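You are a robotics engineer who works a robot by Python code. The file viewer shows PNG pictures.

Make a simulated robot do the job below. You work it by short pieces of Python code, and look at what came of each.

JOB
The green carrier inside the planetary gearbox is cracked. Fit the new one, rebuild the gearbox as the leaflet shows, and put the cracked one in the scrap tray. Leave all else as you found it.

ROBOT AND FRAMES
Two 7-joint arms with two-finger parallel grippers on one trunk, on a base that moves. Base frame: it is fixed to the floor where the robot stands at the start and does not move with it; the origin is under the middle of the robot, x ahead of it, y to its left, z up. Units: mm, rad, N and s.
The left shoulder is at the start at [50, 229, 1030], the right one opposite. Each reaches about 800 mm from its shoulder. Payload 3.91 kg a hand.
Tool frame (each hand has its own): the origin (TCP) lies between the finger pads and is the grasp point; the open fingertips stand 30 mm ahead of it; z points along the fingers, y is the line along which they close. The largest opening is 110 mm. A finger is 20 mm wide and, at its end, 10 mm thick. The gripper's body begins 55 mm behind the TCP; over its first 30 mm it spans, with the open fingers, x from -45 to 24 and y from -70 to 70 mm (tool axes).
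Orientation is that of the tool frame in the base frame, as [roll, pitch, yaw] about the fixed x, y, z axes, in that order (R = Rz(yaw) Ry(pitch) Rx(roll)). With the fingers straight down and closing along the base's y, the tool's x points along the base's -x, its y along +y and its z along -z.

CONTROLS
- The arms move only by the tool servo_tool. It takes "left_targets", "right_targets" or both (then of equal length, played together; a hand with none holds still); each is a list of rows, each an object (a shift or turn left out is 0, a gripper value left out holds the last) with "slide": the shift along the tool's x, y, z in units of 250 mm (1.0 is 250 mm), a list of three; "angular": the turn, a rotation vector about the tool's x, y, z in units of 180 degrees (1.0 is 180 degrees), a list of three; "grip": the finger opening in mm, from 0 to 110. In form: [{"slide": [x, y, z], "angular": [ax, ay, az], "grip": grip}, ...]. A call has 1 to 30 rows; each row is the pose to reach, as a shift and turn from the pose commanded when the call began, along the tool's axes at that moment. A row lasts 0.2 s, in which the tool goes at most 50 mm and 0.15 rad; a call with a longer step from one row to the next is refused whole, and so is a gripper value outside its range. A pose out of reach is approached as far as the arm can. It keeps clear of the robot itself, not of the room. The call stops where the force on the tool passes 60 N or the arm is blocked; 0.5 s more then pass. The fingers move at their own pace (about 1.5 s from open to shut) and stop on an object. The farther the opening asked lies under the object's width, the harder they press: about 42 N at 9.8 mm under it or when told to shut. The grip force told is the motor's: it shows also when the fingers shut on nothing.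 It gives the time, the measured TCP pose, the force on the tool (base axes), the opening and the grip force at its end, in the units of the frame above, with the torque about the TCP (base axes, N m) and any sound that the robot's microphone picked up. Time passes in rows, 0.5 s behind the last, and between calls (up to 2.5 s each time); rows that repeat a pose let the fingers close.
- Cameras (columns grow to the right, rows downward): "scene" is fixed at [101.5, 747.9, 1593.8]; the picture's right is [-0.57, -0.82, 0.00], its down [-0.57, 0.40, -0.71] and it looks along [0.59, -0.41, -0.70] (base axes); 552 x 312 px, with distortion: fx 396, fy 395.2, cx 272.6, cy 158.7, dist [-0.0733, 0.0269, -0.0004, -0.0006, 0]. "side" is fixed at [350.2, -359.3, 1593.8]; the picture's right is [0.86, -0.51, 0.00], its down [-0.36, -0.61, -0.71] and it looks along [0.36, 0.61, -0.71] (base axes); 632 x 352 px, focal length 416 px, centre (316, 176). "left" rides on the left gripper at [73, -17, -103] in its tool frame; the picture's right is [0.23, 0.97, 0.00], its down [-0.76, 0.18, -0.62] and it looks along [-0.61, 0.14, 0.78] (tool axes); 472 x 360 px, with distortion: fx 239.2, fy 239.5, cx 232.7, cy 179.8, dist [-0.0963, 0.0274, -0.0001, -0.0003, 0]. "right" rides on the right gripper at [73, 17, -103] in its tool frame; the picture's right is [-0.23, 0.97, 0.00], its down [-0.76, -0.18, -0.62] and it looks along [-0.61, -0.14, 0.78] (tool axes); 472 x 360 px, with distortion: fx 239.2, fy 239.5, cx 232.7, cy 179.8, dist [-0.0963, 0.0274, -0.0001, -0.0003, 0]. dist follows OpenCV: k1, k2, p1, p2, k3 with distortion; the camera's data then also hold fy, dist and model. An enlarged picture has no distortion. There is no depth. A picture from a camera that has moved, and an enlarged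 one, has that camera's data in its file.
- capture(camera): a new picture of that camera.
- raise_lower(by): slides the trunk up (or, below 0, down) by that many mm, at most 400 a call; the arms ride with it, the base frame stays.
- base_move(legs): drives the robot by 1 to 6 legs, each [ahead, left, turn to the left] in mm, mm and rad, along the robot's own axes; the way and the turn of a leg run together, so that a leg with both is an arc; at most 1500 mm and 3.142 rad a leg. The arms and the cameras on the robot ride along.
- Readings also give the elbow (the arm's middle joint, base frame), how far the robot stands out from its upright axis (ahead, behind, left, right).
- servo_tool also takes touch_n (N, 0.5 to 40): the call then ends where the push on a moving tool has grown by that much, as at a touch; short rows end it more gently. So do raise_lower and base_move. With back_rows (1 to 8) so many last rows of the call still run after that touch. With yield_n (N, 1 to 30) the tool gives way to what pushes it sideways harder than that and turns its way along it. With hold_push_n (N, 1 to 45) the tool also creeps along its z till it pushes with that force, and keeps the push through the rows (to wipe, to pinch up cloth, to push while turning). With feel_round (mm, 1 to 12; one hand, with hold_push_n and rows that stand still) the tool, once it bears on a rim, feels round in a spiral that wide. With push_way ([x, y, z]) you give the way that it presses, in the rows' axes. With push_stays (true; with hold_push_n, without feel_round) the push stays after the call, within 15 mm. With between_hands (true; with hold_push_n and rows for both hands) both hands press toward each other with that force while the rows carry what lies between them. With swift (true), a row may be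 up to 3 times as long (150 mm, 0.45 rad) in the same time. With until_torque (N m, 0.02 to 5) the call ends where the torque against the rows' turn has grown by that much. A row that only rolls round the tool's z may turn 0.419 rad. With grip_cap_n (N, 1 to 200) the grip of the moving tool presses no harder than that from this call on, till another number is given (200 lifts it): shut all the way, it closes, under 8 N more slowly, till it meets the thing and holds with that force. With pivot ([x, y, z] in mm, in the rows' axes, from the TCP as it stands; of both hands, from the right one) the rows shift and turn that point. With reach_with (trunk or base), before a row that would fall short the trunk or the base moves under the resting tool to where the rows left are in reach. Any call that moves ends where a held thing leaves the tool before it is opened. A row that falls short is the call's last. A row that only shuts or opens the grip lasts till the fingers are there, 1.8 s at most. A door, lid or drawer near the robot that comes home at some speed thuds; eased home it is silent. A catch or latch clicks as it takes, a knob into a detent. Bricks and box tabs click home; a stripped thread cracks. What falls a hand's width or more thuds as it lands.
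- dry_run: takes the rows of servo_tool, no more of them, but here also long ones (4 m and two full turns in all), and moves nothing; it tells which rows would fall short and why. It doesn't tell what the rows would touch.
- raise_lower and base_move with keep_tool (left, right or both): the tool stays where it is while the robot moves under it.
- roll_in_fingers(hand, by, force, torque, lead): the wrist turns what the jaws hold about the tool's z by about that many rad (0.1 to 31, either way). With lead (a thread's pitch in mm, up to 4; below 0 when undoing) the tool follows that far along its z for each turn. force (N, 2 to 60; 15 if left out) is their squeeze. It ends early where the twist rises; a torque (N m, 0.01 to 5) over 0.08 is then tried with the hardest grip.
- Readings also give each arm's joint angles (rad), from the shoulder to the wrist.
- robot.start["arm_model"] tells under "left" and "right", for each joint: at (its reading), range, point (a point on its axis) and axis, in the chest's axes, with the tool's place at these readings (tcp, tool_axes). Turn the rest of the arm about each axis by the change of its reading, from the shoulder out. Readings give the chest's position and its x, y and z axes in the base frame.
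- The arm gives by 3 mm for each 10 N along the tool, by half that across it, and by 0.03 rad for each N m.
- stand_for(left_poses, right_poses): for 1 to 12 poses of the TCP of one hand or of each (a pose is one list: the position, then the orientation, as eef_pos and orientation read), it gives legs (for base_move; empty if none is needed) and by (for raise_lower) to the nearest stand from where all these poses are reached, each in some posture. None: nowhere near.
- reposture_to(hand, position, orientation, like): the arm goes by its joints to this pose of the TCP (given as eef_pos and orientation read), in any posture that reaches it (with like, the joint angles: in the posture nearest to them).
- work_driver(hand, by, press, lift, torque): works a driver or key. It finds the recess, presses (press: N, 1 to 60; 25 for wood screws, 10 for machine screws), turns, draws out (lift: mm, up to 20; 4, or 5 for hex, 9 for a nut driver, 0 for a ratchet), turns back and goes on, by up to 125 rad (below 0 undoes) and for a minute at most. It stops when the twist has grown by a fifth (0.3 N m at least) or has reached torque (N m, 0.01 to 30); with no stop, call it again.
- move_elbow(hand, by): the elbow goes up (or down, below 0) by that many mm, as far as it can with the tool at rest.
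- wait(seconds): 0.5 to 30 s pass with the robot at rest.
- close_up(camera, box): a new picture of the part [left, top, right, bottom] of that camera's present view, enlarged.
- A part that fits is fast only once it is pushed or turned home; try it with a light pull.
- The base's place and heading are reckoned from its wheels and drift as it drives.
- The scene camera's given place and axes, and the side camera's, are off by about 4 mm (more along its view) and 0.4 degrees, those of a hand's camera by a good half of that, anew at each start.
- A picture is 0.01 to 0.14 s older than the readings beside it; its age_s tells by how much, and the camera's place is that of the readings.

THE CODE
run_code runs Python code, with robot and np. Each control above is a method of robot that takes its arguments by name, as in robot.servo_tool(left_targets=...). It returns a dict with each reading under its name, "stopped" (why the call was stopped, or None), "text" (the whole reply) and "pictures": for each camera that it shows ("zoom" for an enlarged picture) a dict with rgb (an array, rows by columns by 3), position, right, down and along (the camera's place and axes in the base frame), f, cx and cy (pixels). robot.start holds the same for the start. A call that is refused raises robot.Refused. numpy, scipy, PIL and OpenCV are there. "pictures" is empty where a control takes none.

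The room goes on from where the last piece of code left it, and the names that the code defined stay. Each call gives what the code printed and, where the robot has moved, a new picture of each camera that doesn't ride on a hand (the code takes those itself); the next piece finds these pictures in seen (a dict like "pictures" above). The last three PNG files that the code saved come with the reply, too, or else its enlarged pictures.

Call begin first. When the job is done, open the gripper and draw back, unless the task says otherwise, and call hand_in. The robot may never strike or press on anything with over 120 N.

Request:
begin()

```text
The code runs in /workdir/runs/start0.
clock: 0.0
left_eef_pos: [405.8, 279.4, 1028.5]
left_orientation: [3.14, -0.001, 3.141]
left_force: [0.8, 0.3, -0.8]
left_wrist_torque: [-0.01, 0.01, -0.02]
left_gripper_width: 110.0
left_finger_force: 0.1
left_joint angles: [-0.421, 2.334, 0.665, 1.819, 2.258, -1.499, 0.634]
left_elbow: [154.2, 448.0, 1225.6]
right_eef_pos: [487.2, -50.3, 1013.2]
right_orientation: [-3.141, 0.001, 3.139]
right_force: [0.0, -0.4, -0.5]
right_wrist_torque: [0.02, -0.01, -0.03]
right_gripper_width: 110.1
right_finger_force: 0.1
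right_joint angles: [1.775, 0.272, -1.307, 1.34, -1.443, 1.922, -2.026]
right_elbow: [344.5, -295.9, 1097.4]
trunk travel left (down, up): [-250.0, 253.0]
robot x, y, heading: [0.5, 1.5, -0.001]
stands out: [533.0, 295.0, 520.0, 362.0]
chest position: [-0.0, 0.1, 1030.3]
chest axes: [[1.0, 0.0, 0.0], [0.0, 1.0, 0.0], [0.0, 0.0, 1.0]]
at 0 s; pictures: scene, side
```

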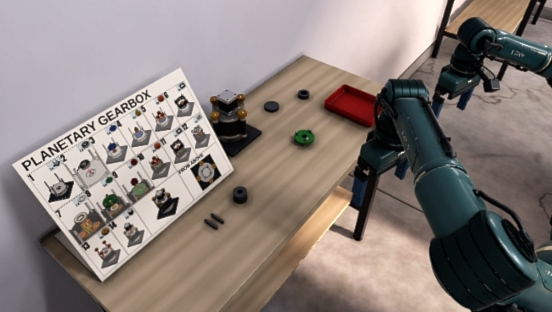

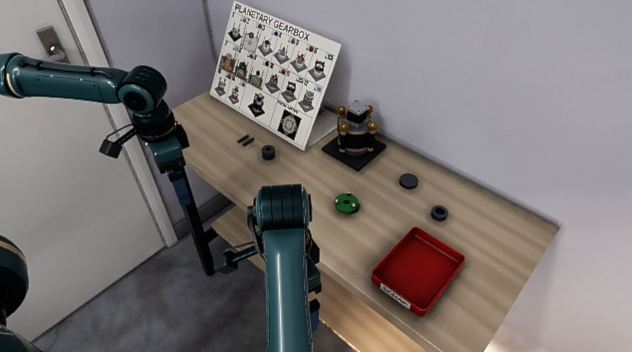

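```python
from PIL import Image
import cv2, json
print(robot.start.keys())
def save(p,name,scale=1):
    im=Image.fromarray(np.asarray(p['rgb']).astype(np.uint8))
    if scale!=1: im=im.resize((int(im.width*scale),int(im.height*scale)),Image.LANCZOS)
    im.save(name); return name
def zoom(cam,box,name=None,scale=1):
    r=robot.close_up(camera=cam,box=box)
    p=r['pictures']['zoom']
    if name: save(p,name,scale)
    return p
z1=zoom('scene',[5,60,245,290],'a.png')
z2=zoom('side',[200,0,350,150],'b.png')
z3=zoom('side',[310,85,400,175],'c.png')
print({k:(v if k!='rgb' else v.shape) for k,v in z1.items()})
print(robot.start['arm_model'])
```

```text
dict_keys(['stopped', 'text', 'clock', 'left_eef_pos', 'left_orientation', 'left_force', 'left_wrist_torque', 'left_gripper_width', 'left_finger_force', 'left_joint angles', 'left_elbow', 'right_eef_pos', 'right_orientation', 'right_force', 'right_wrist_torque', 'right_gripper_width', 'right_finger_force', 'right_joint angles', 'right_elbow', 'trunk travel left (down, up)', 'robot x, y, heading', 'stands out', 'chest position', 'chest axes', 'pictures', 'arm_model'])
{'position': array([ 101.5,  747.9, 1593.8]), 'right': array([-0.5705, -0.8213,  0.    ]), 'down': array([-0.5746,  0.3991, -0.7145]), 'along': array([ 0.5868, -0.4076, -0.6996]), 'f': 522.6, 'cx': 387.1, 'cy': 134.5, 'age_s': 0.019, 'rgb': (315, 552, 3)}
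{'left': {'at': [-0.41975, 2.33281, 0.66462, 1.81846, 2.25776, -1.50011, 0.63303], 'range': [[-1.15192, 2.96706], [-0.40143, 2.56563], [-2.56563, 2.56563], [0.03491, 2.51327], [-2.86234, 2.86234], [-2.00713, 2.00713], [-3.00197, 3.00197]], 'point': [[50.0, 164.6, 0.0], [50.0, 229.0, 0.0], [76.2, 296.3, 58.6], [155.2, 444.8, 197.2], [242.3, 400.1, 203.0], [406.4, 279.7, 188.6], [406.4, 279.6, 133.6]], 'axis': [[0.0, -1.0, 0.0], [0.9132, 0.0, -0.4076], [-0.2814, -0.7235, -0.6304], [0.3311, 0.5434, -0.7714], [-0.8042, 0.5901, 0.0706], [-0.5916, -0.8062, 0.0003], [0.0001, 0.0003, 1.0]], 'slides': [False, False, False, False, False, False, False], 'tcp': [406.4, 279.6, -1.4], 'tool_axes': [[-1.0, 0.0, 0.0001], [0.0, 1.0, -0.0003], [-0.0001, -0.0003, -1.0]]}, 'right': {'at': [1.77465, 0.27245, -1.30708, 1.33954, -1.44356, 1.92231, -2.02563], 'range': [[-1.15192, 2.96706], [-0.40143, 2.56563], [-2.56563, 2.56563], [0.03491, 2.51327], [-2.86234, 2.86234], [-2.00713, 2.00713], [-3.00197, 3.00197]], 'point': [[50.0, -164.6, 0.0], [50.0, -229.0, 0.0], [137.7, -254.0, 18.1], [346.4, -293.8, 66.6], [403.4, -222.4, 102.1], [487.6, -50.3, 172.3], [487.6, -50.3, 117.3]], 'axis': [[0.0, -1.0, 0.0], [0.2025, 0.0, -0.9793], [0.9432, -0.2691, 0.195], [-0.2642, -0.251, 0.9312], [0.4124, 0.8434, 0.3443], [-0.8983, 0.4393, -0.0001], [0.0001, -0.0001, -1.0]], 'slides': [False, False, False, False, False, False, False], 'tcp': [487.6, -50.3, -17.7], 'tool_axes': [[-1.0, 0.0, -0.0001], [0.0, 1.0, -0.0001], [0.0001, -0.0001, -1.0]]}}
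at 0 s; pictures: a.png, b.png, c.png
```

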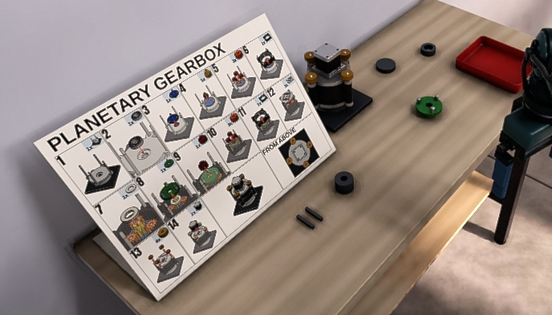

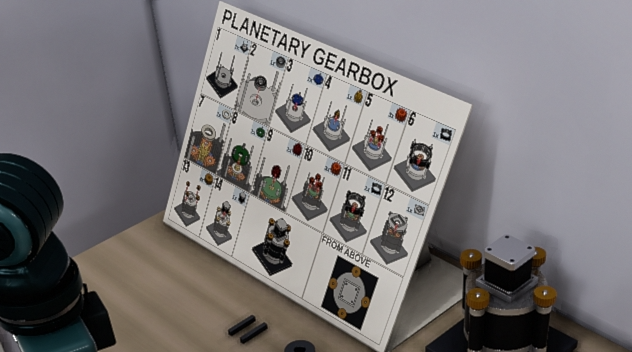

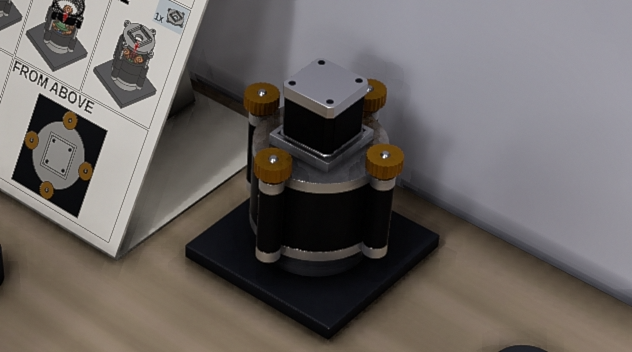

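```python
z=zoom('side',[215,10,295,55],'a.png',2)
z=zoom('side',[270,25,350,85],'b.png',2)
z=zoom('side',[205,42,295,92],'c.png',2)
```

```text
at 0 s; pictures: a.png, b.png, c.png
```

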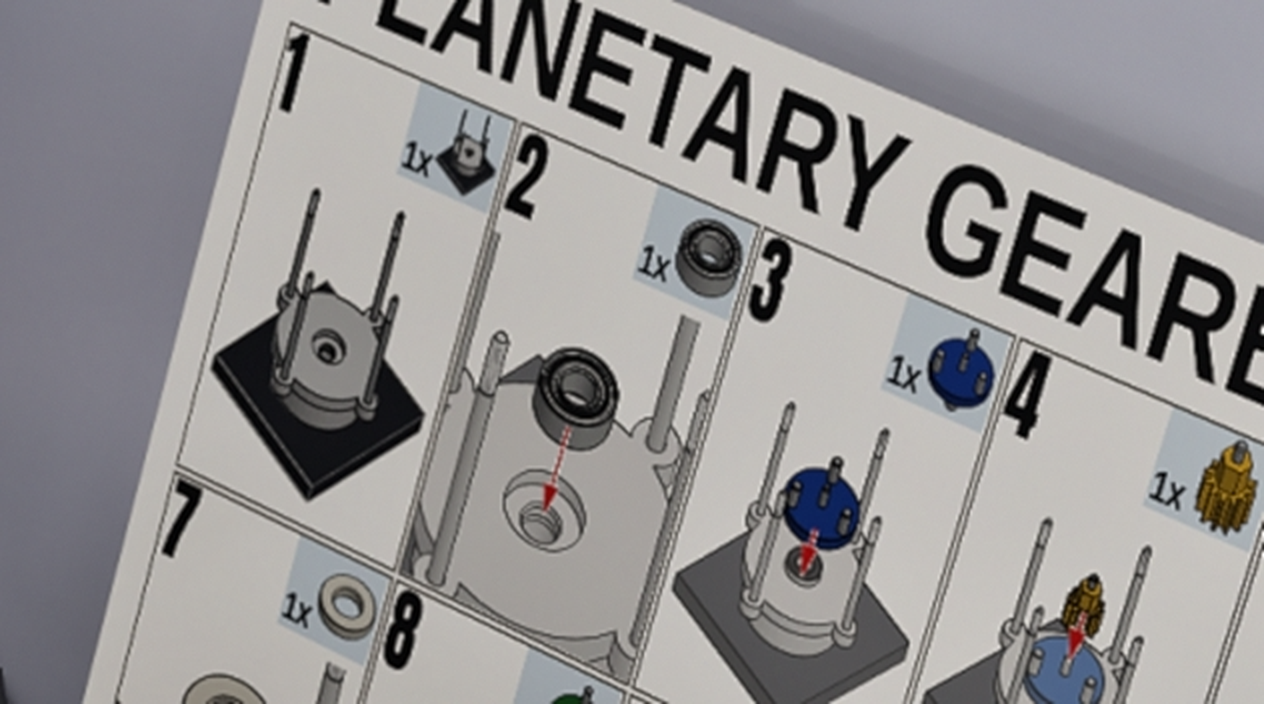

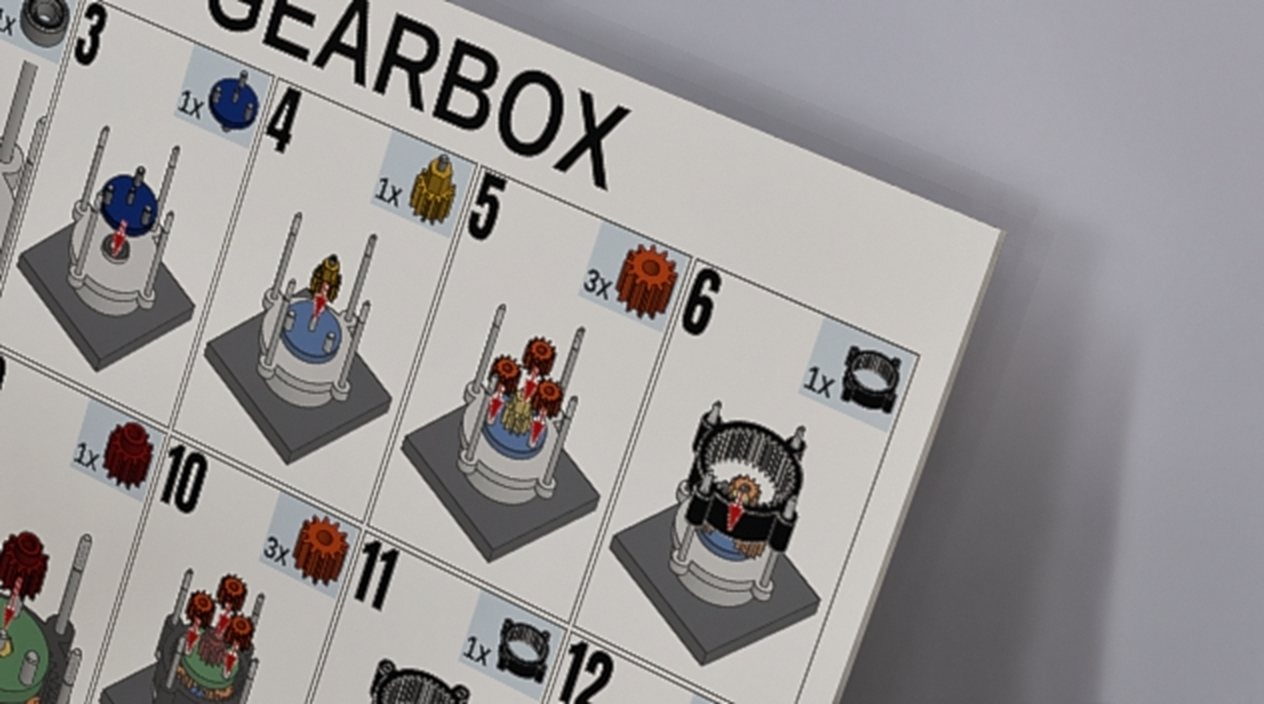

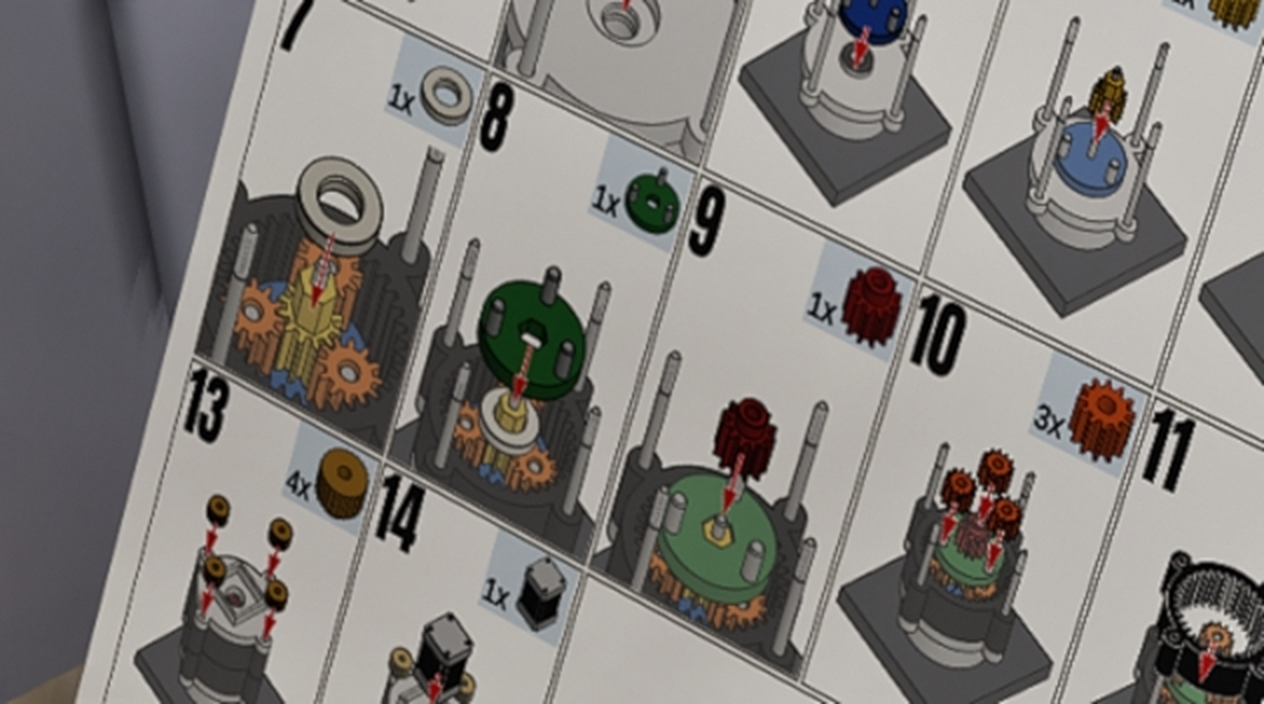

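```python
z=zoom('side',[255,60,345,110],'a.png',2)
z=zoom('side',[205,75,290,125],'b.png',2)
z=zoom('side',[250,95,340,150],'c.png',2)
```

```text
at 0 s; pictures: a.png, b.png, c.png
```

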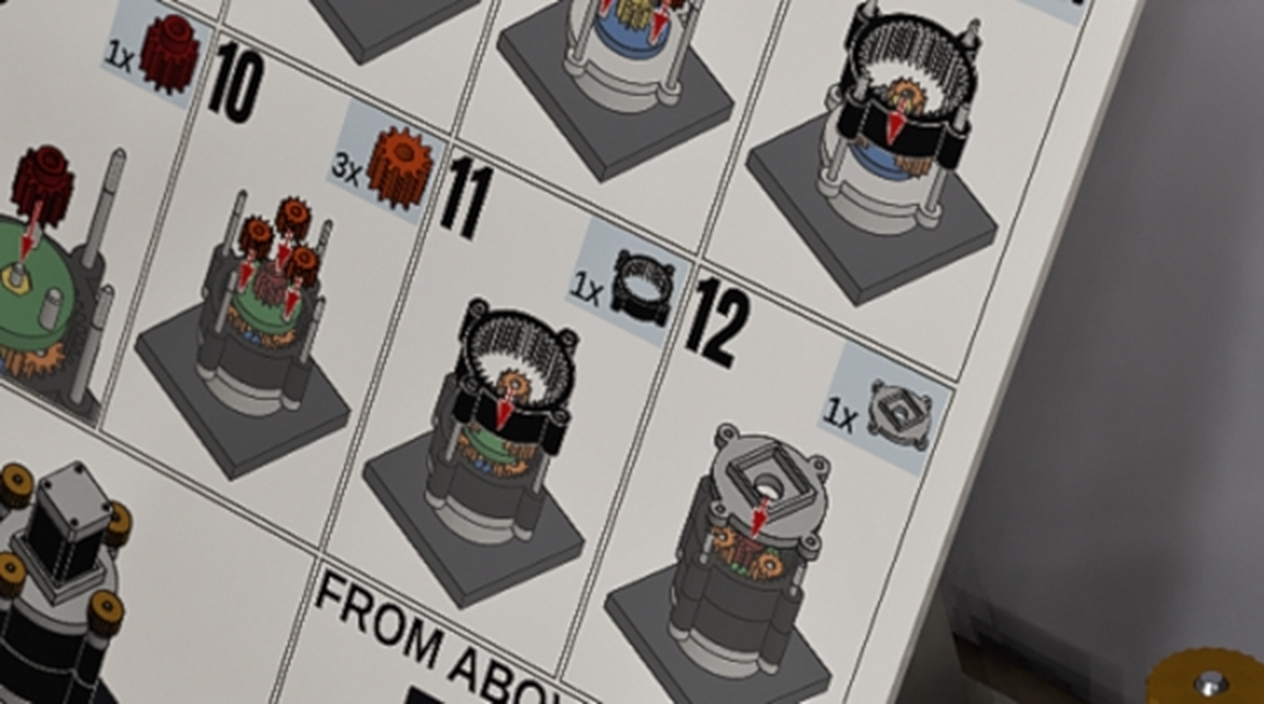

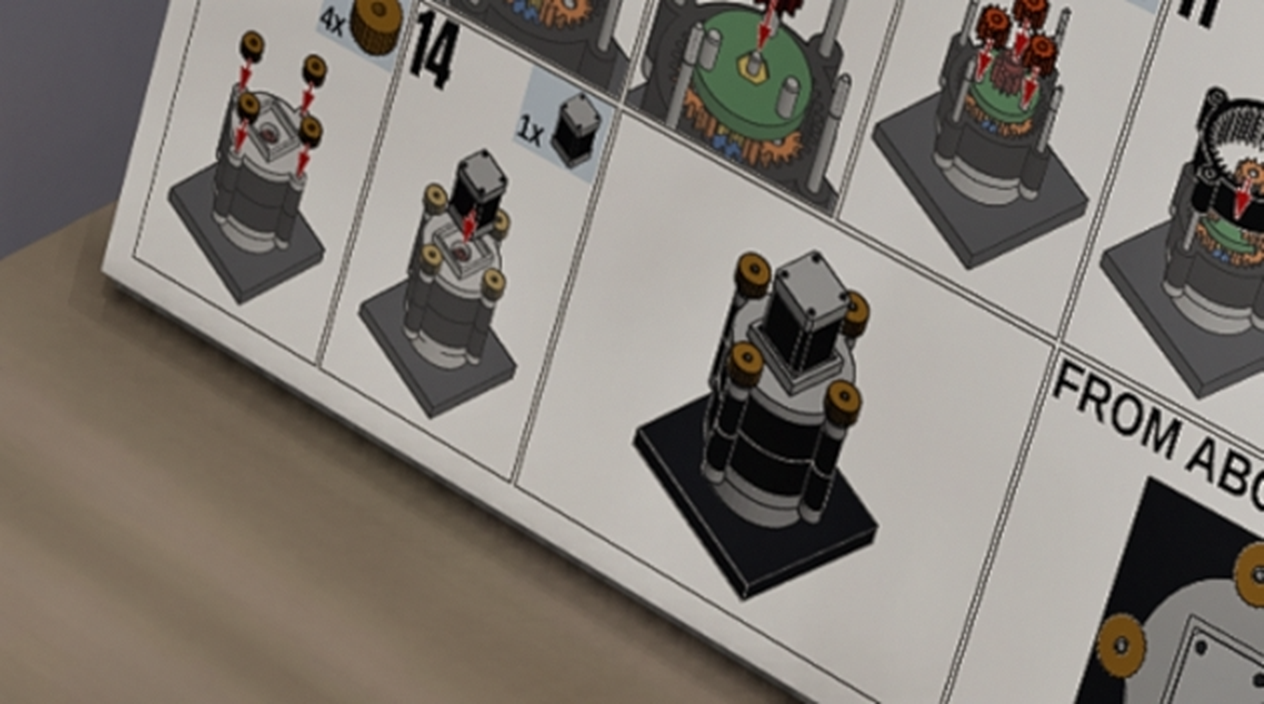

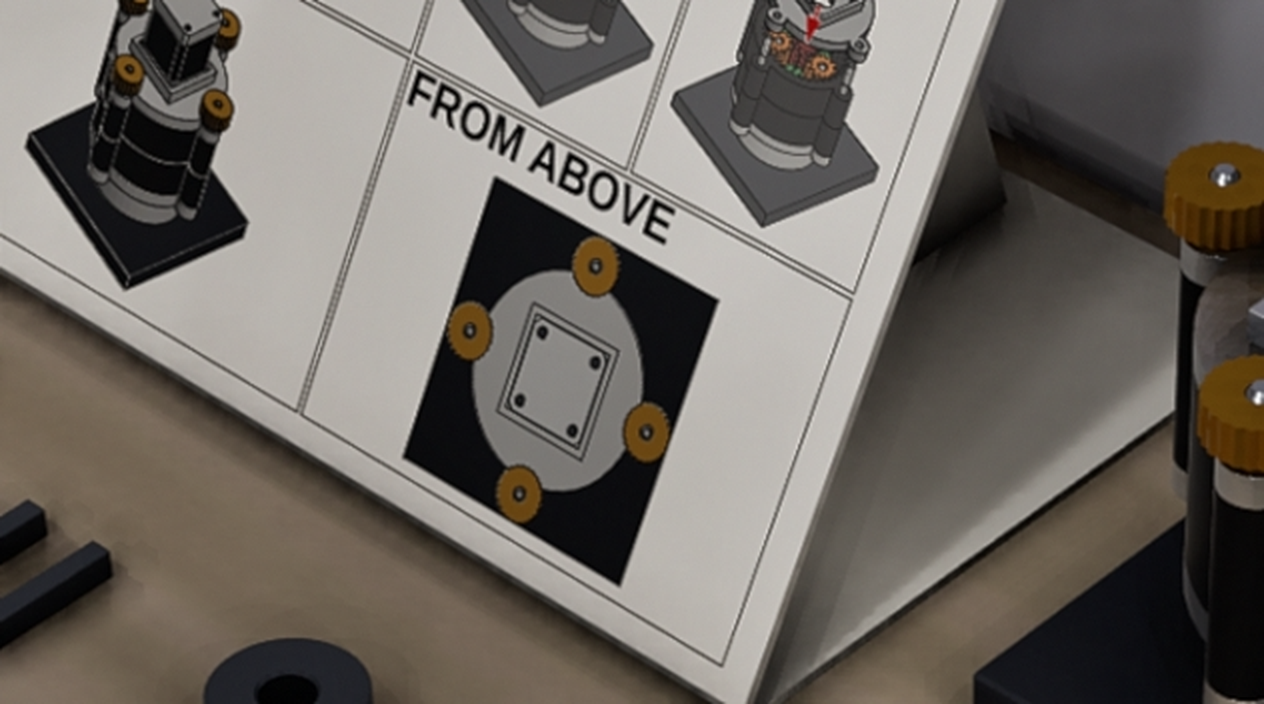

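```python
z=zoom('side',[225,120,305,170],'a.png',1.5)
z=zoom('side',[320,165,460,235],'b.png',2)
z=zoom('scene',[185,75,345,170],'c.png',2)
```

```text
at 0 s; pictures: a.png, b.png, c.png
```

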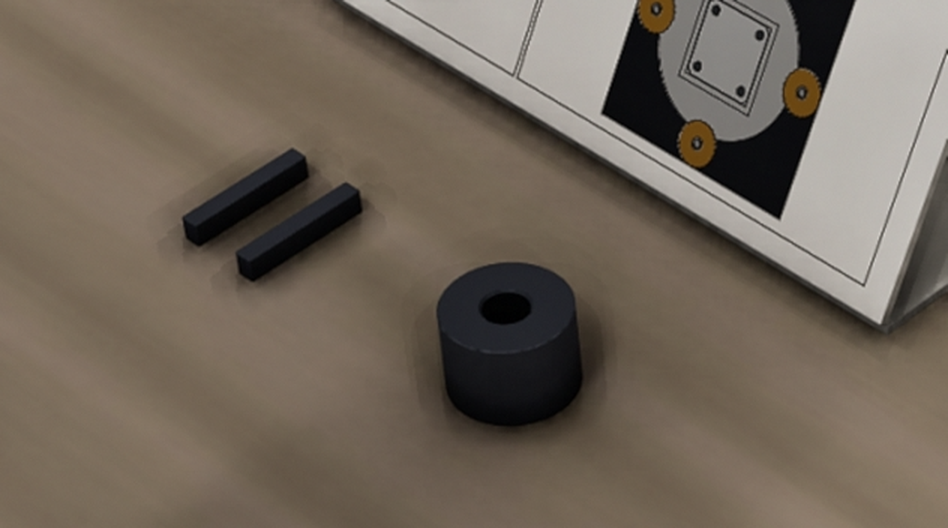

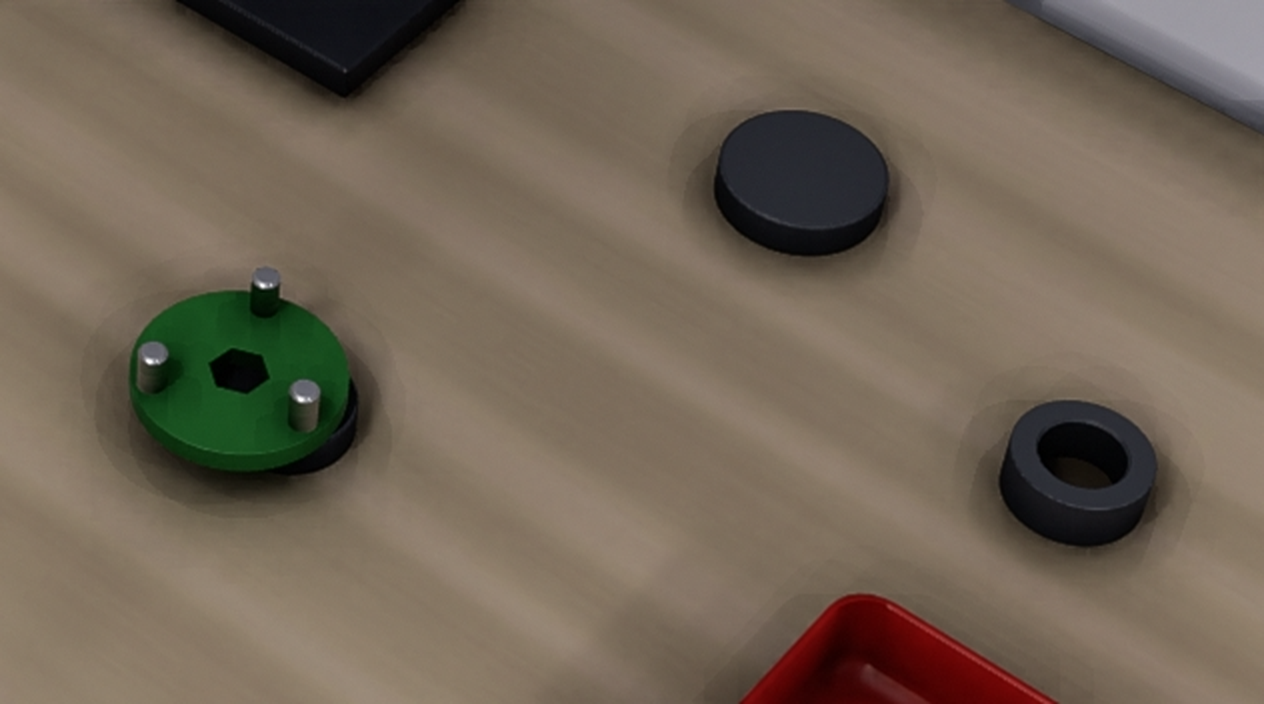

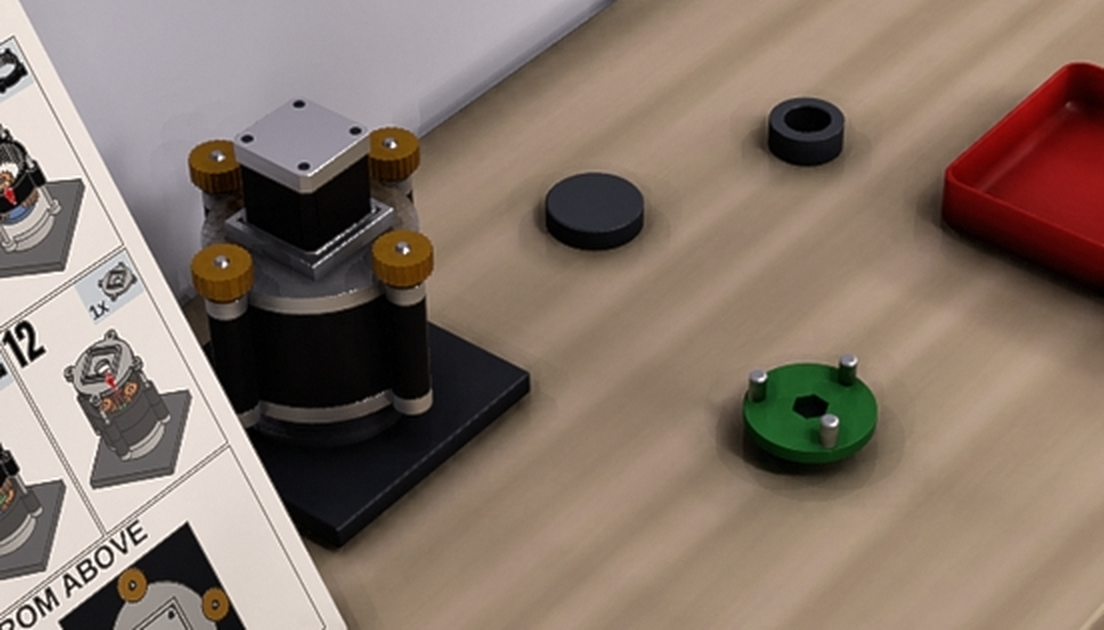

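```python
from scipy.spatial.transform import Rotation as Rot
np.set_printoptions(precision=2,suppress=True,linewidth=160)
def cam(p):
    return dict(o=np.array(p['position'],float),R=np.array([p['right'],p['down'],p['along']],float),f=p['f'],fy=p.get('fy',p['f']),cx=p['cx'],cy=p['cy'],dist=p.get('dist'))
def ray(p,u,v,s=1):
    c=cam(p)
    u=(u+0.5)/s-0.5; v=(v+0.5)/s-0.5
    if c['dist'] is not None:
        K=np.array([[c['f'],0,c['cx']],[0,c['fy'],c['cy']],[0,0,1]])
        x,y=cv2.undistortPoints(np.array([[[u,v]]],float),K,np.array(c['dist'],float))[0,0]
    else:
        x=(u-c['cx'])/c['f']; y=(v-c['cy'])/c['fy']
    d=c['R'].T@np.array([x,y,1.]); return c['o'],d/np.linalg.norm(d)
def atz(p,u,v,z,s=1):
    o,d=ray(p,u,v,s); return o+d*(z-o[2])/d[2]
def tri(*rays):
    A=np.zeros((3,3));b=np.zeros(3)
    for o,d in rays:
        M=np.eye(3)-np.outer(d,d);A+=M;b+=M@o
    X=np.linalg.solve(A,b)
    return X,[round(float(np.linalg.norm(np.cross(X-o,d))),2) for o,d in rays]
def proj(p,X,s=1):
    c=cam(p); X=np.atleast_2d(X); q=(X-c['o'])@c['R'].T
    x=q[:,0]/q[:,2];y=q[:,1]/q[:,2]
    if c['dist'] is not None:
        k1,k2,p1,p2,k3=c['dist'];r2=x*x+y*y;g=1+k1*r2+k2*r2**2+k3*r2**3
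        x,y=x*g+2*p1*x*y+p2*(r2+2*x*x),y*g+p1*(r2+2*y*y)+2*p2*x*y
    uv=np.stack([x*c['f']+c['cx'],y*c['fy']+c['cy']],1)
    return (uv+0.5)*s-0.5
S0=robot.start['pictures']['scene'];D0=robot.start['pictures']['side']
print({k:v for k,v in S0.items() if k!='rgb'})
zs=zoom('scene',[185,75,345,170]); zd=zoom('side',[320,165,460,235]); zg=zoom('side',[310,85,400,175])
for n,a,b in [('disc',(595,202),(802,170)),('ring',(806,118),(1082,455)),('carrier',(811,405),(239,371))]:
    print(n,tri(ray(zs,*a,2),ray(zd,*b,2)))
for n,a,b in [('motor',(302,134),(327,82)),('platecorner',(338,531),(331,328)),('nutA',(221,261),(262,92)),('nutB',(402,248),(273,158)),('nutC',(390,143),(385,156)),('nutD',(218,154),(371,90))]:
    print(n,tri(ray(zs,*a,2),ray(zg,*b,1)))
for n,a,b in [('tube',(240,192),(268,149)),('bar1',(211,224),(243,139)),('bar2',(217,218),(248,142)),('tray',(347,86),(416,228))]:
    print(n,tri(ray(S0,*a),ray(D0,*b)))
```

```text
{'position': array([ 101.5,  747.9, 1593.8]), 'right': array([-0.57, -0.82,  0.  ]), 'down': array([-0.57,  0.4 , -0.71]), 'along': array([ 0.59, -0.41, -0.7 ]), 'f': 396.0, 'cx': 272.6, 'cy': 158.7, 'fy': 395.2, 'dist': array([-0.07,  0.03, -0.  , -0.  ,  0.  ]), 'model': 'radial', 'age_s': 0.019}
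disc (array([941.3 , 167.12, 830.36]), [2.81, 2.81])
ring (array([933.25,  43.93, 835.04]), [2.81, 2.81])
carrier (array([756.37, 179.27, 838.51]), [2.83, 2.83])
motor (array([893.51, 345.54, 969.25]), [3.23, 3.23])
platecorner (array([910.76, 341.07, 734.14]), [2.25, 2.25])
nutA (array([877.29, 395.75, 936.31]), [3.43, 3.43])
nutB (array([843.25, 330.6 , 936.29]), [3.03, 3.03])
nutC (array([908.56, 296.2 , 935.69]), [3.54, 3.54])
nutD (array([943.76, 360.72, 935.52]), [3.59, 3.59])
tube (array([675.98, 445.65, 843.66]), [2.72, 2.72])
bar1 (array([644.14, 546.48, 821.79]), [4.32, 4.32])
bar2 (array([650.96, 526.14, 822.51]), [4.46, 4.46])
tray (array([796.06,  -9.24, 917.95]), [1.74, 1.74])
at 0 s; pictures: 014_zoom.png, 015_zoom.png, 016_zoom.png
```

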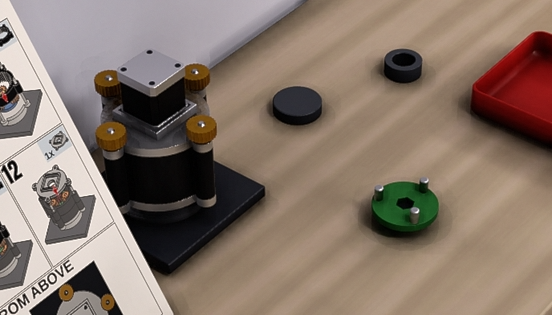

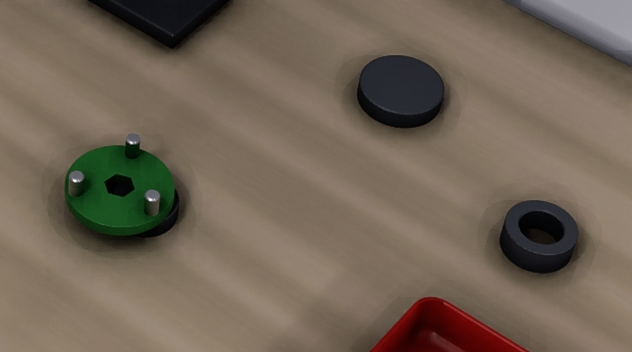

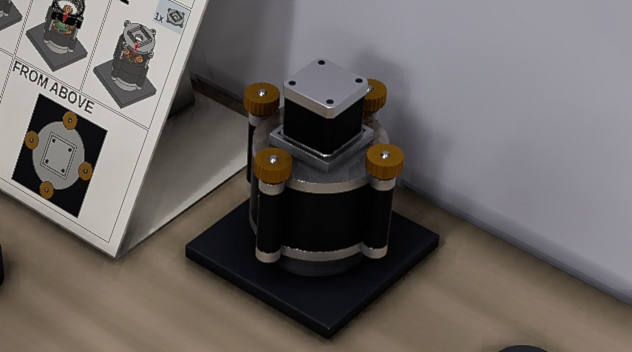

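```python
for n,uv in [('tab far right',(559,227)),('front edge a',(176,140)),('front edge b',(430,349)),('right edge',(484,350)),('back left',(207,93)),('left corner',(170,110)),('leaf bottom R',(305,150)),('leaf bottom L',(210,94)),('tray c1',(375,283)),('tray c2',(424,316)),('tray c3',(464,266)),('plate n',(357,169.5)),('plate l',(322.5,149.5)),('plate r',(386,146.5))]:
    print(n,atz(D0,*uv,815))
print('leaf top R',tri(ray(S0,181,68),ray(D0,341,43)))
print('leaf top L',tri(ray(S0,12,164),ray(D0,234,0)))
print('leaf bot R',tri(ray(S0,234,171),ray(D0,305,150)))
print('leaf bot L',tri(ray(S0,101,281),ray(D0,210,94)))
print(robot.start['text'])
z=zoom('side',[0,0,632,352],'a.png',2)
z=zoom('scene',[0,0,552,312],'b.png',2)
```

```text
tab far right [1153.72 -126.32  815.  ]
front edge a [473.36 645.61 815.  ]
front edge b [ 697.64 -190.46  815.  ]
right edge [ 783.1 -243.2  815. ]
back left [634.92 829.83 815.  ]
left corner [501.65 798.8  815.  ]
leaf bottom R [773.49 417.16 815.  ]
leaf bottom L [641.39 819.22 815.  ]
tray c1 [691.86 -25.68 815.  ]
tray c2 [ 731.56 -134.65  815.  ]
tray c3 [883.32 -90.61 815.  ]
plate n [854.79 277.07 815.  ]
plate l [817.12 393.82 815.  ]
plate r [979.52 312.72 815.  ]
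leaf top R (array([ 906.77,  456.07, 1087.63]), [1.1, 1.1])
leaf top L (array([ 784.15,  856.16, 1085.5 ]), [4.94, 4.94])
leaf bot R (array([769.94, 410.75, 821.36]), [0.09, 0.09])
leaf bot L (array([643.96, 814.27, 821.84]), [5.07, 5.07])
clock: 0.0
left_eef_pos: [405.8, 279.4, 1028.5]
left_orientation: [3.14, -0.001, 3.141]
left_force: [0.8, 0.3, -0.8]
left_wrist_torque: [-0.01, 0.01, -0.02]
left_gripper_width: 110.0
left_finger_force: 0.1
left_joint angles: [-0.421, 2.334, 0.665, 1.819, 2.258, -1.499, 0.634]
left_elbow: [154.2, 448.0, 1225.6]
right_eef_pos: [487.2, -50.3, 1013.2]
right_orientation: [-3.141, 0.001, 3.139]
right_force: [0.0, -0.4, -0.5]
right_wrist_torque: [0.02, -0.01, -0.03]
right_gripper_width: 110.1
right_finger_force: 0.1
right_joint angles: [1.775, 0.272, -1.307, 1.34, -1.443, 1.922, -2.026]
right_elbow: [344.5, -295.9, 1097.4]
trunk travel left (down, up): [-250.0, 253.0]
robot x, y, heading: [0.5, 1.5, -0.001]
stands out: [533.0, 295.0, 520.0, 362.0]
chest position: [-0.0, 0.1, 1030.3]
chest axes: [[1.0, 0.0, 0.0], [0.0, 1.0, 0.0], [0.0, 0.0, 1.0]]
at 0 s; pictures: a.png, b.png
```

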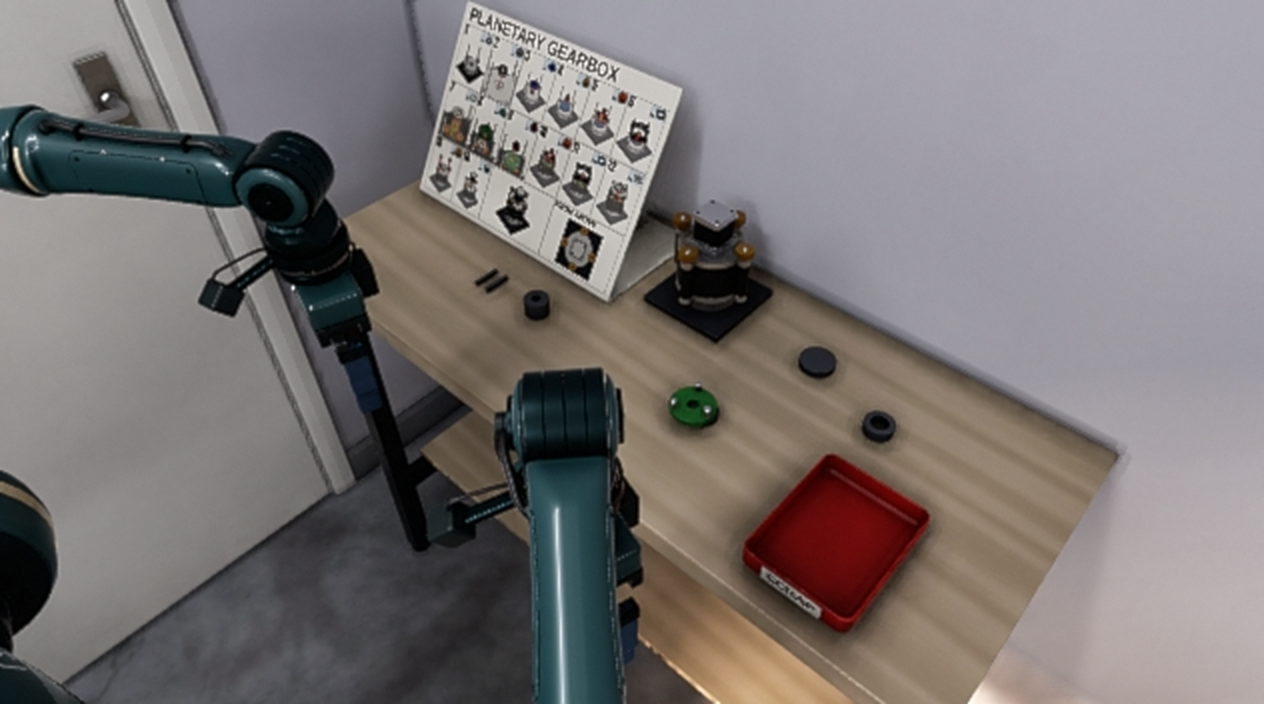

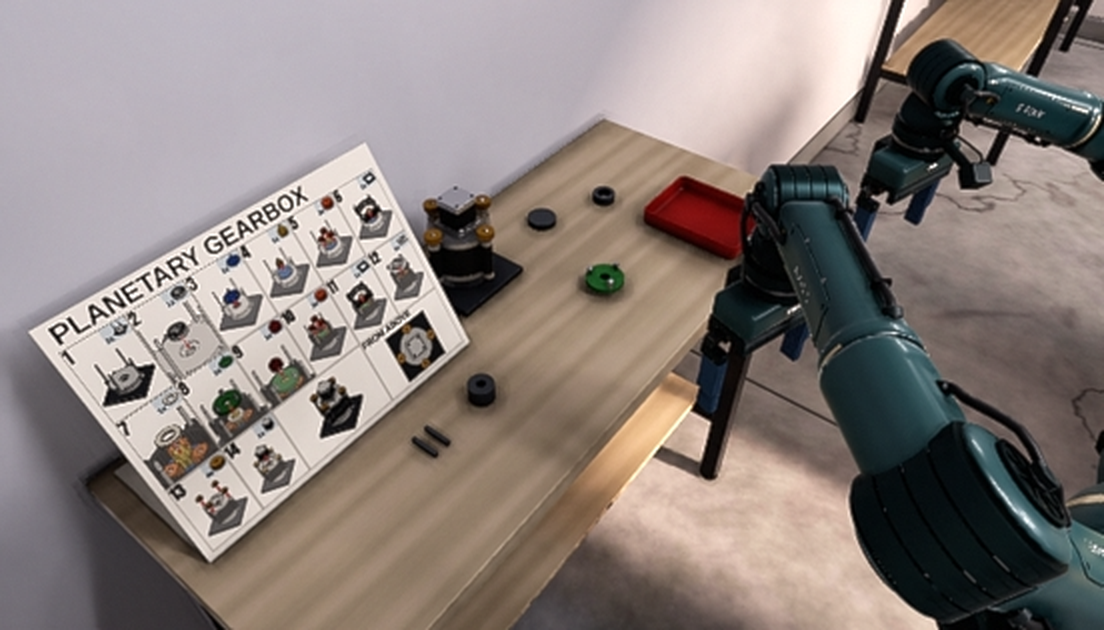

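```python
l=robot.capture(camera='left')['pictures']['left']; save(l,'a.png',2)
r=robot.capture(camera='right')['pictures']['right']; save(r,'b.png',2)
th=np.radians(17.3)
P=[[893,346,870],[944,361,930],[877,396,930],[893,346,1050]]
for yaw in [np.pi+th]:
    ps=[p+[np.pi,0,yaw] for p in P]
    print(robot.stand_for(left_poses=ps))
    print(robot.stand_for(right_poses=ps))
import inspect
print([m for m in dir(robot) if not m.startswith('_')])
```

```text
{'stopped': None, 'text': 'legs: [[375.0, 75.0, 0.0], [0.0, 0.0, -0.262]]\nby: 0.0', 'legs': [[375.0, 75.0, 0.0], [0.0, 0.0, -0.262]], 'by': 0.0, 'pictures': {}}
{'stopped': None, 'text': 'legs: [[300.0, 225.0, 0.0], [0.0, 0.0, 1.047]]\nby: 0.0', 'legs': [[300.0, 225.0, 0.0], [0.0, 0.0, 1.047]], 'by': 0.0, 'pictures': {}}
['Refused', 'start']
at 0 s; pictures: scene, side, a.png, b.png
```

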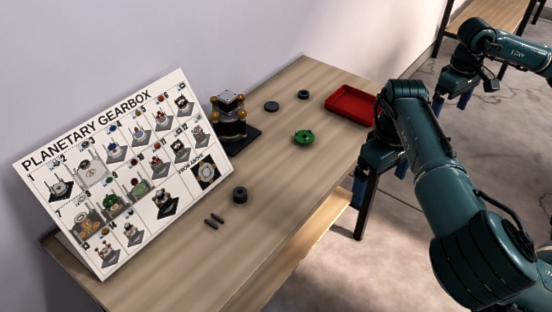

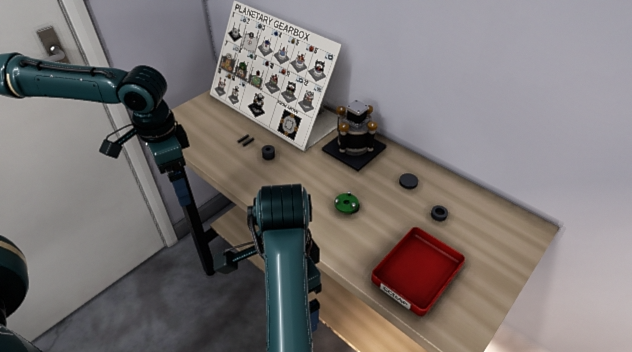

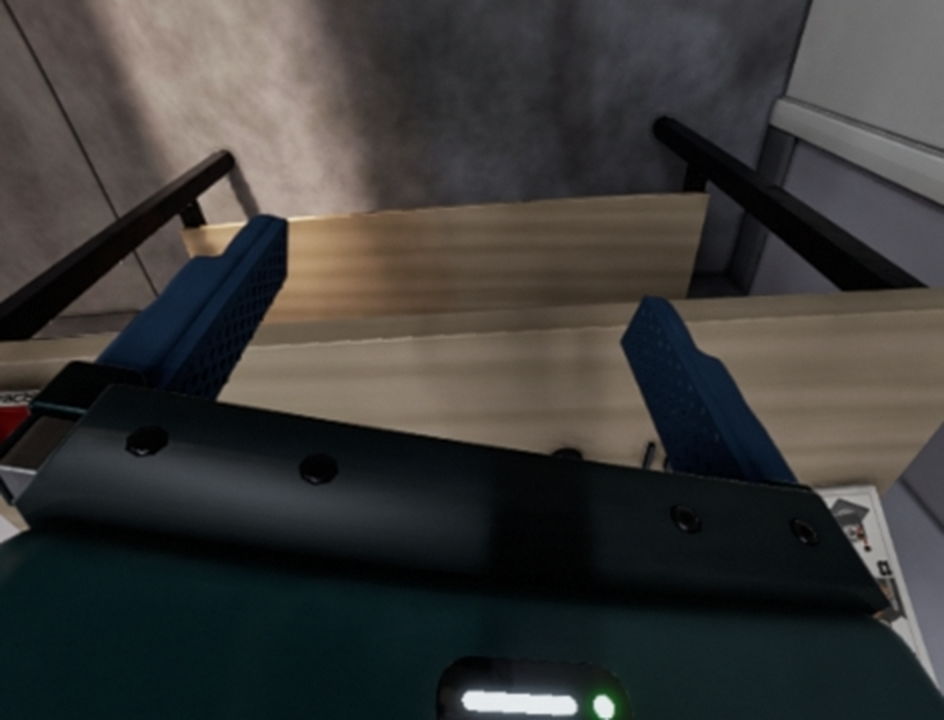

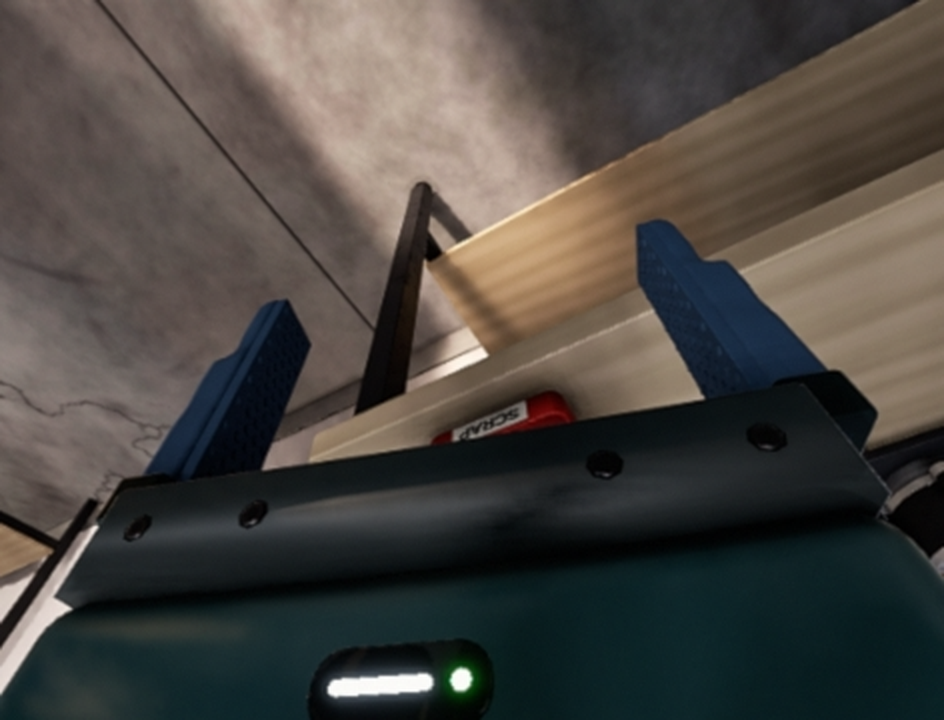

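```python
ST={'r':robot.start}
def upd(r):
    if 'left_eef_pos' in r or 'right_eef_pos' in r:
        d=dict(ST['r']); d.update(r); ST['r']=d
    return r
def pose(h):
    r=ST['r']; return np.array(r[h+'_eef_pos'],float),Rot.from_euler('xyz',r[h+'_orientation']).as_matrix()
def Rdown(yaw_deg):
    # yaw 0: tool x along -X (camera toward robot), y along +Y
    return Rot.from_euler('xyz',[np.pi,0,np.pi+np.radians(yaw_deg)]).as_matrix()
def yawof(R): return np.degrees(np.arctan2(-R[1,0],-R[0,0]))
def mkrows(h,way,step=40,astep=0.12,grip=None):
    p0,R0=pose(h); rows=[]; pa,Ra=p0,R0
    for w in way:
        pb=np.array(w[0],float) if w[0] is not None else pa; Rb=w[1] if w[1] is not None else Ra
        rv=Rot.from_matrix(Ra.T@Rb).as_rotvec()
        n=max(1,int(np.ceil(max(np.linalg.norm(pb-pa)/step,np.linalg.norm(rv)/astep))))
        for i in range(1,n+1):
            p=pa+(pb-pa)*i/n; R=Ra@Rot.from_rotvec(rv*i/n).as_matrix()
            row={'slide':list(map(float,R0.T@(p-p0)/250)),'angular':list(map(float,Rot.from_matrix(R0.T@R).as_rotvec()/np.pi))}
            if grip is not None: row['grip']=float(grip)
            rows.append(row)
        pa,Ra=pb,Rb
    return rows
def stat(h,r=None,tag=''):
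    s=ST['r']; p,R=pose(h)
    print(tag,h,'p',p,'yaw %.1f'%yawof(R),'tilt',np.degrees(R[:2,2]),'F',np.array(s[h+'_force']),'T',np.array(s[h+'_wrist_torque']),'w',s[h+'_gripper_width'],'gf',s[h+'_finger_force'],'t',s['clock'], ('STOP:'+str(r['stopped'])) if r and r['stopped'] else '')
    if r:
        for ln in r['text'].split('\n'):
            k=ln.split(':')[0]
            if k not in ST0KEYS: print('   >>',ln)
ST0KEYS=set(robot.start.keys())
def servo(h,rows,**kw):
    return upd(robot.servo_tool(**{h+'_targets':rows},**kw))
def move(h,p=None,R=None,grip=None,step=40,astep=0.12,quiet=False,**kw):
    for it in range(6):
        rows=mkrows(h,[(p,R)],step,astep,grip)
        last=len(rows)<=30
        r=servo(h,rows[:30],**kw)
        if last or r['stopped']: break
    if not quiet or r['stopped']: stat(h,r)
    return r
def dry(h,way):
    rows=mkrows(h,way,step=1e9,astep=1e9)
    r=robot.dry_run(**{h+'_targets':rows}); print(r['text']); return r
def cap(c,name=None,s=2):
    p=robot.capture(camera=c)['pictures'][c]
    if name: save(p,name,s)
    return p
p,R=pose('right')
Rt=R@Rot.from_rotvec([0,np.radians(50),0]).as_matrix()
print(Rt)
dry('right',[([440,-100,1013],Rt)])
```

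```text
[[-0.64  0.   -0.77]
 [ 0.    1.    0.  ]
 [ 0.77 -0.   -0.64]]
right hand would fall short: row 1 (row 1: joint 3, 6 at its end (1 is at the shoulder); short by 8.0 mm and 0.122 rad; the last pose is in reach with the trunk moved by 50.0 mm; with reach_with the robot looks for a place from which the rows are in reach)
at 0 s; pictures: scene, side
```

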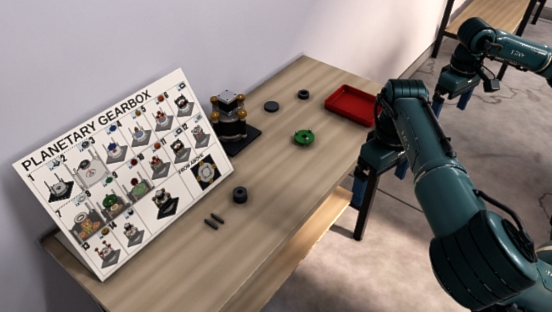

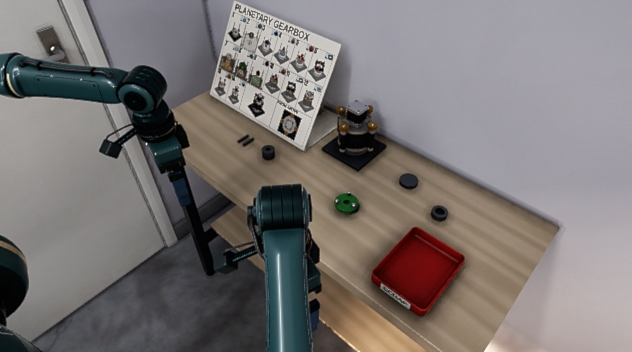

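```python
Rt=R@Rot.from_rotvec([0,np.radians(35),0]).as_matrix()
move('right',[400,-120,1000],Rt)
pb=cap('right','a.png')
```

```text
right p [ 399.3 -120.   998.4] yaw 0.1 tilt [-32.78   0.18] F [-0.5 -0.5  0.2] T [0.   0.03 0.01] w 110.1 gf 0.0 t 1.7 
   >> right joints allow a turn about the tool's z of: [5.585, -0.873]
at 2 s; pictures: scene, side, a.png
```

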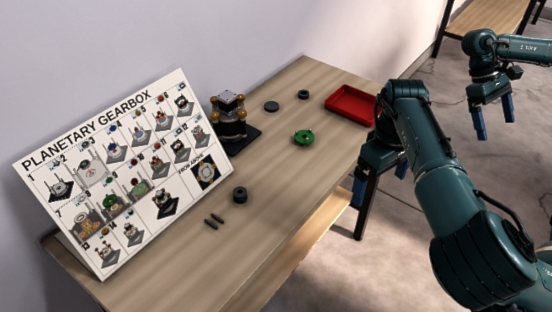

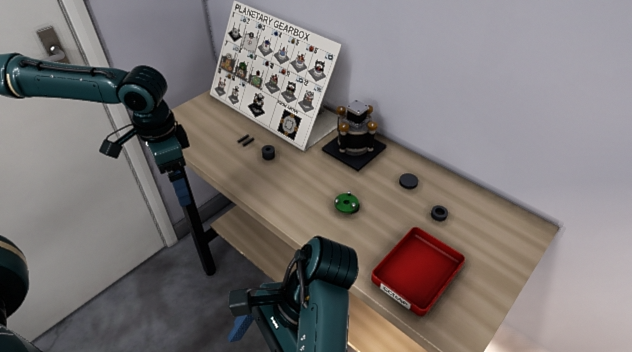

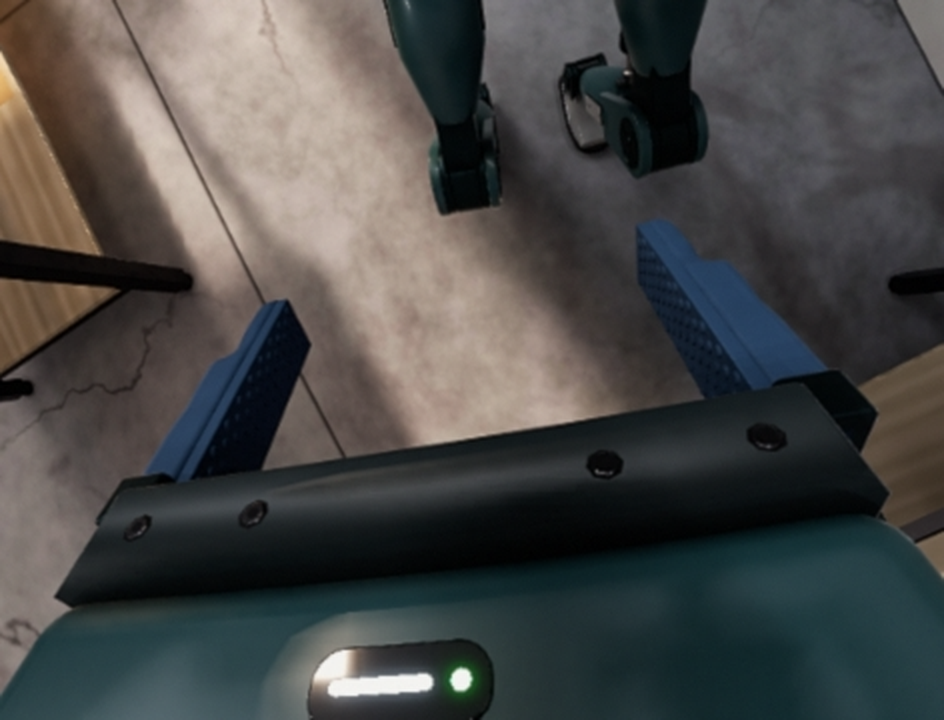

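```python
Rt=R@Rot.from_rotvec([0,np.radians(40),0]).as_matrix()
move('right',[400,-300,860],Rt)
pb2=cap('right','a.png')
print(ST['r']['text'])
```

```text
right p [ 400.7 -299.7  860.8] yaw -0.3 tilt [-36.82   0.06] F [ 0.7  0.4 -0.2] T [-0.01 -0.02  0.01] w 110.1 gf 0.1 t 3.5 
   >> right joints allow a turn about the tool's z of: [5.585, -0.524]
clock: 3.5
left_eef_pos: [405.8, 279.5, 1028.6]
left_orientation: [3.14, -0.001, 3.141]
left_force: [1.0, -0.2, 0.8]
left_wrist_torque: [0.04, 0.03, 0.01]
left_gripper_width: 110.0
left_finger_force: 0.1
left_joint angles: [-0.419, 2.334, 0.665, 1.817, 2.258, -1.501, 0.632]
left_elbow: [154.2, 448.0, 1225.6]
right_eef_pos: [400.7, -299.7, 860.8]
right_orientation: [-3.139, -0.698, 3.136]
right_force: [0.7, 0.4, -0.2]
right_wrist_torque: [-0.01, -0.02, 0.01]
right_gripper_width: 110.1
right_finger_force: 0.1
right_joint angles: [1.841, 0.819, -2.065, 1.473, -0.97, 1.89, -2.545]
right_elbow: [269.1, -442.4, 1083.6]
right joints allow a turn about the tool's z of: [5.585, -0.524]
trunk travel left (down, up): [-250.0, 253.0]
robot x, y, heading: [0.5, 1.5, -0.001]
stands out: [581.0, 295.0, 520.0, 514.0]
chest position: [0.5, 0.1, 1029.9]
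chest axes: [[1.0, 0.0, 0.0], [0.0, 1.0, -0.0001], [0.0, 0.0001, 1.0]]
at 4 s; pictures: scene, side, a.png
```

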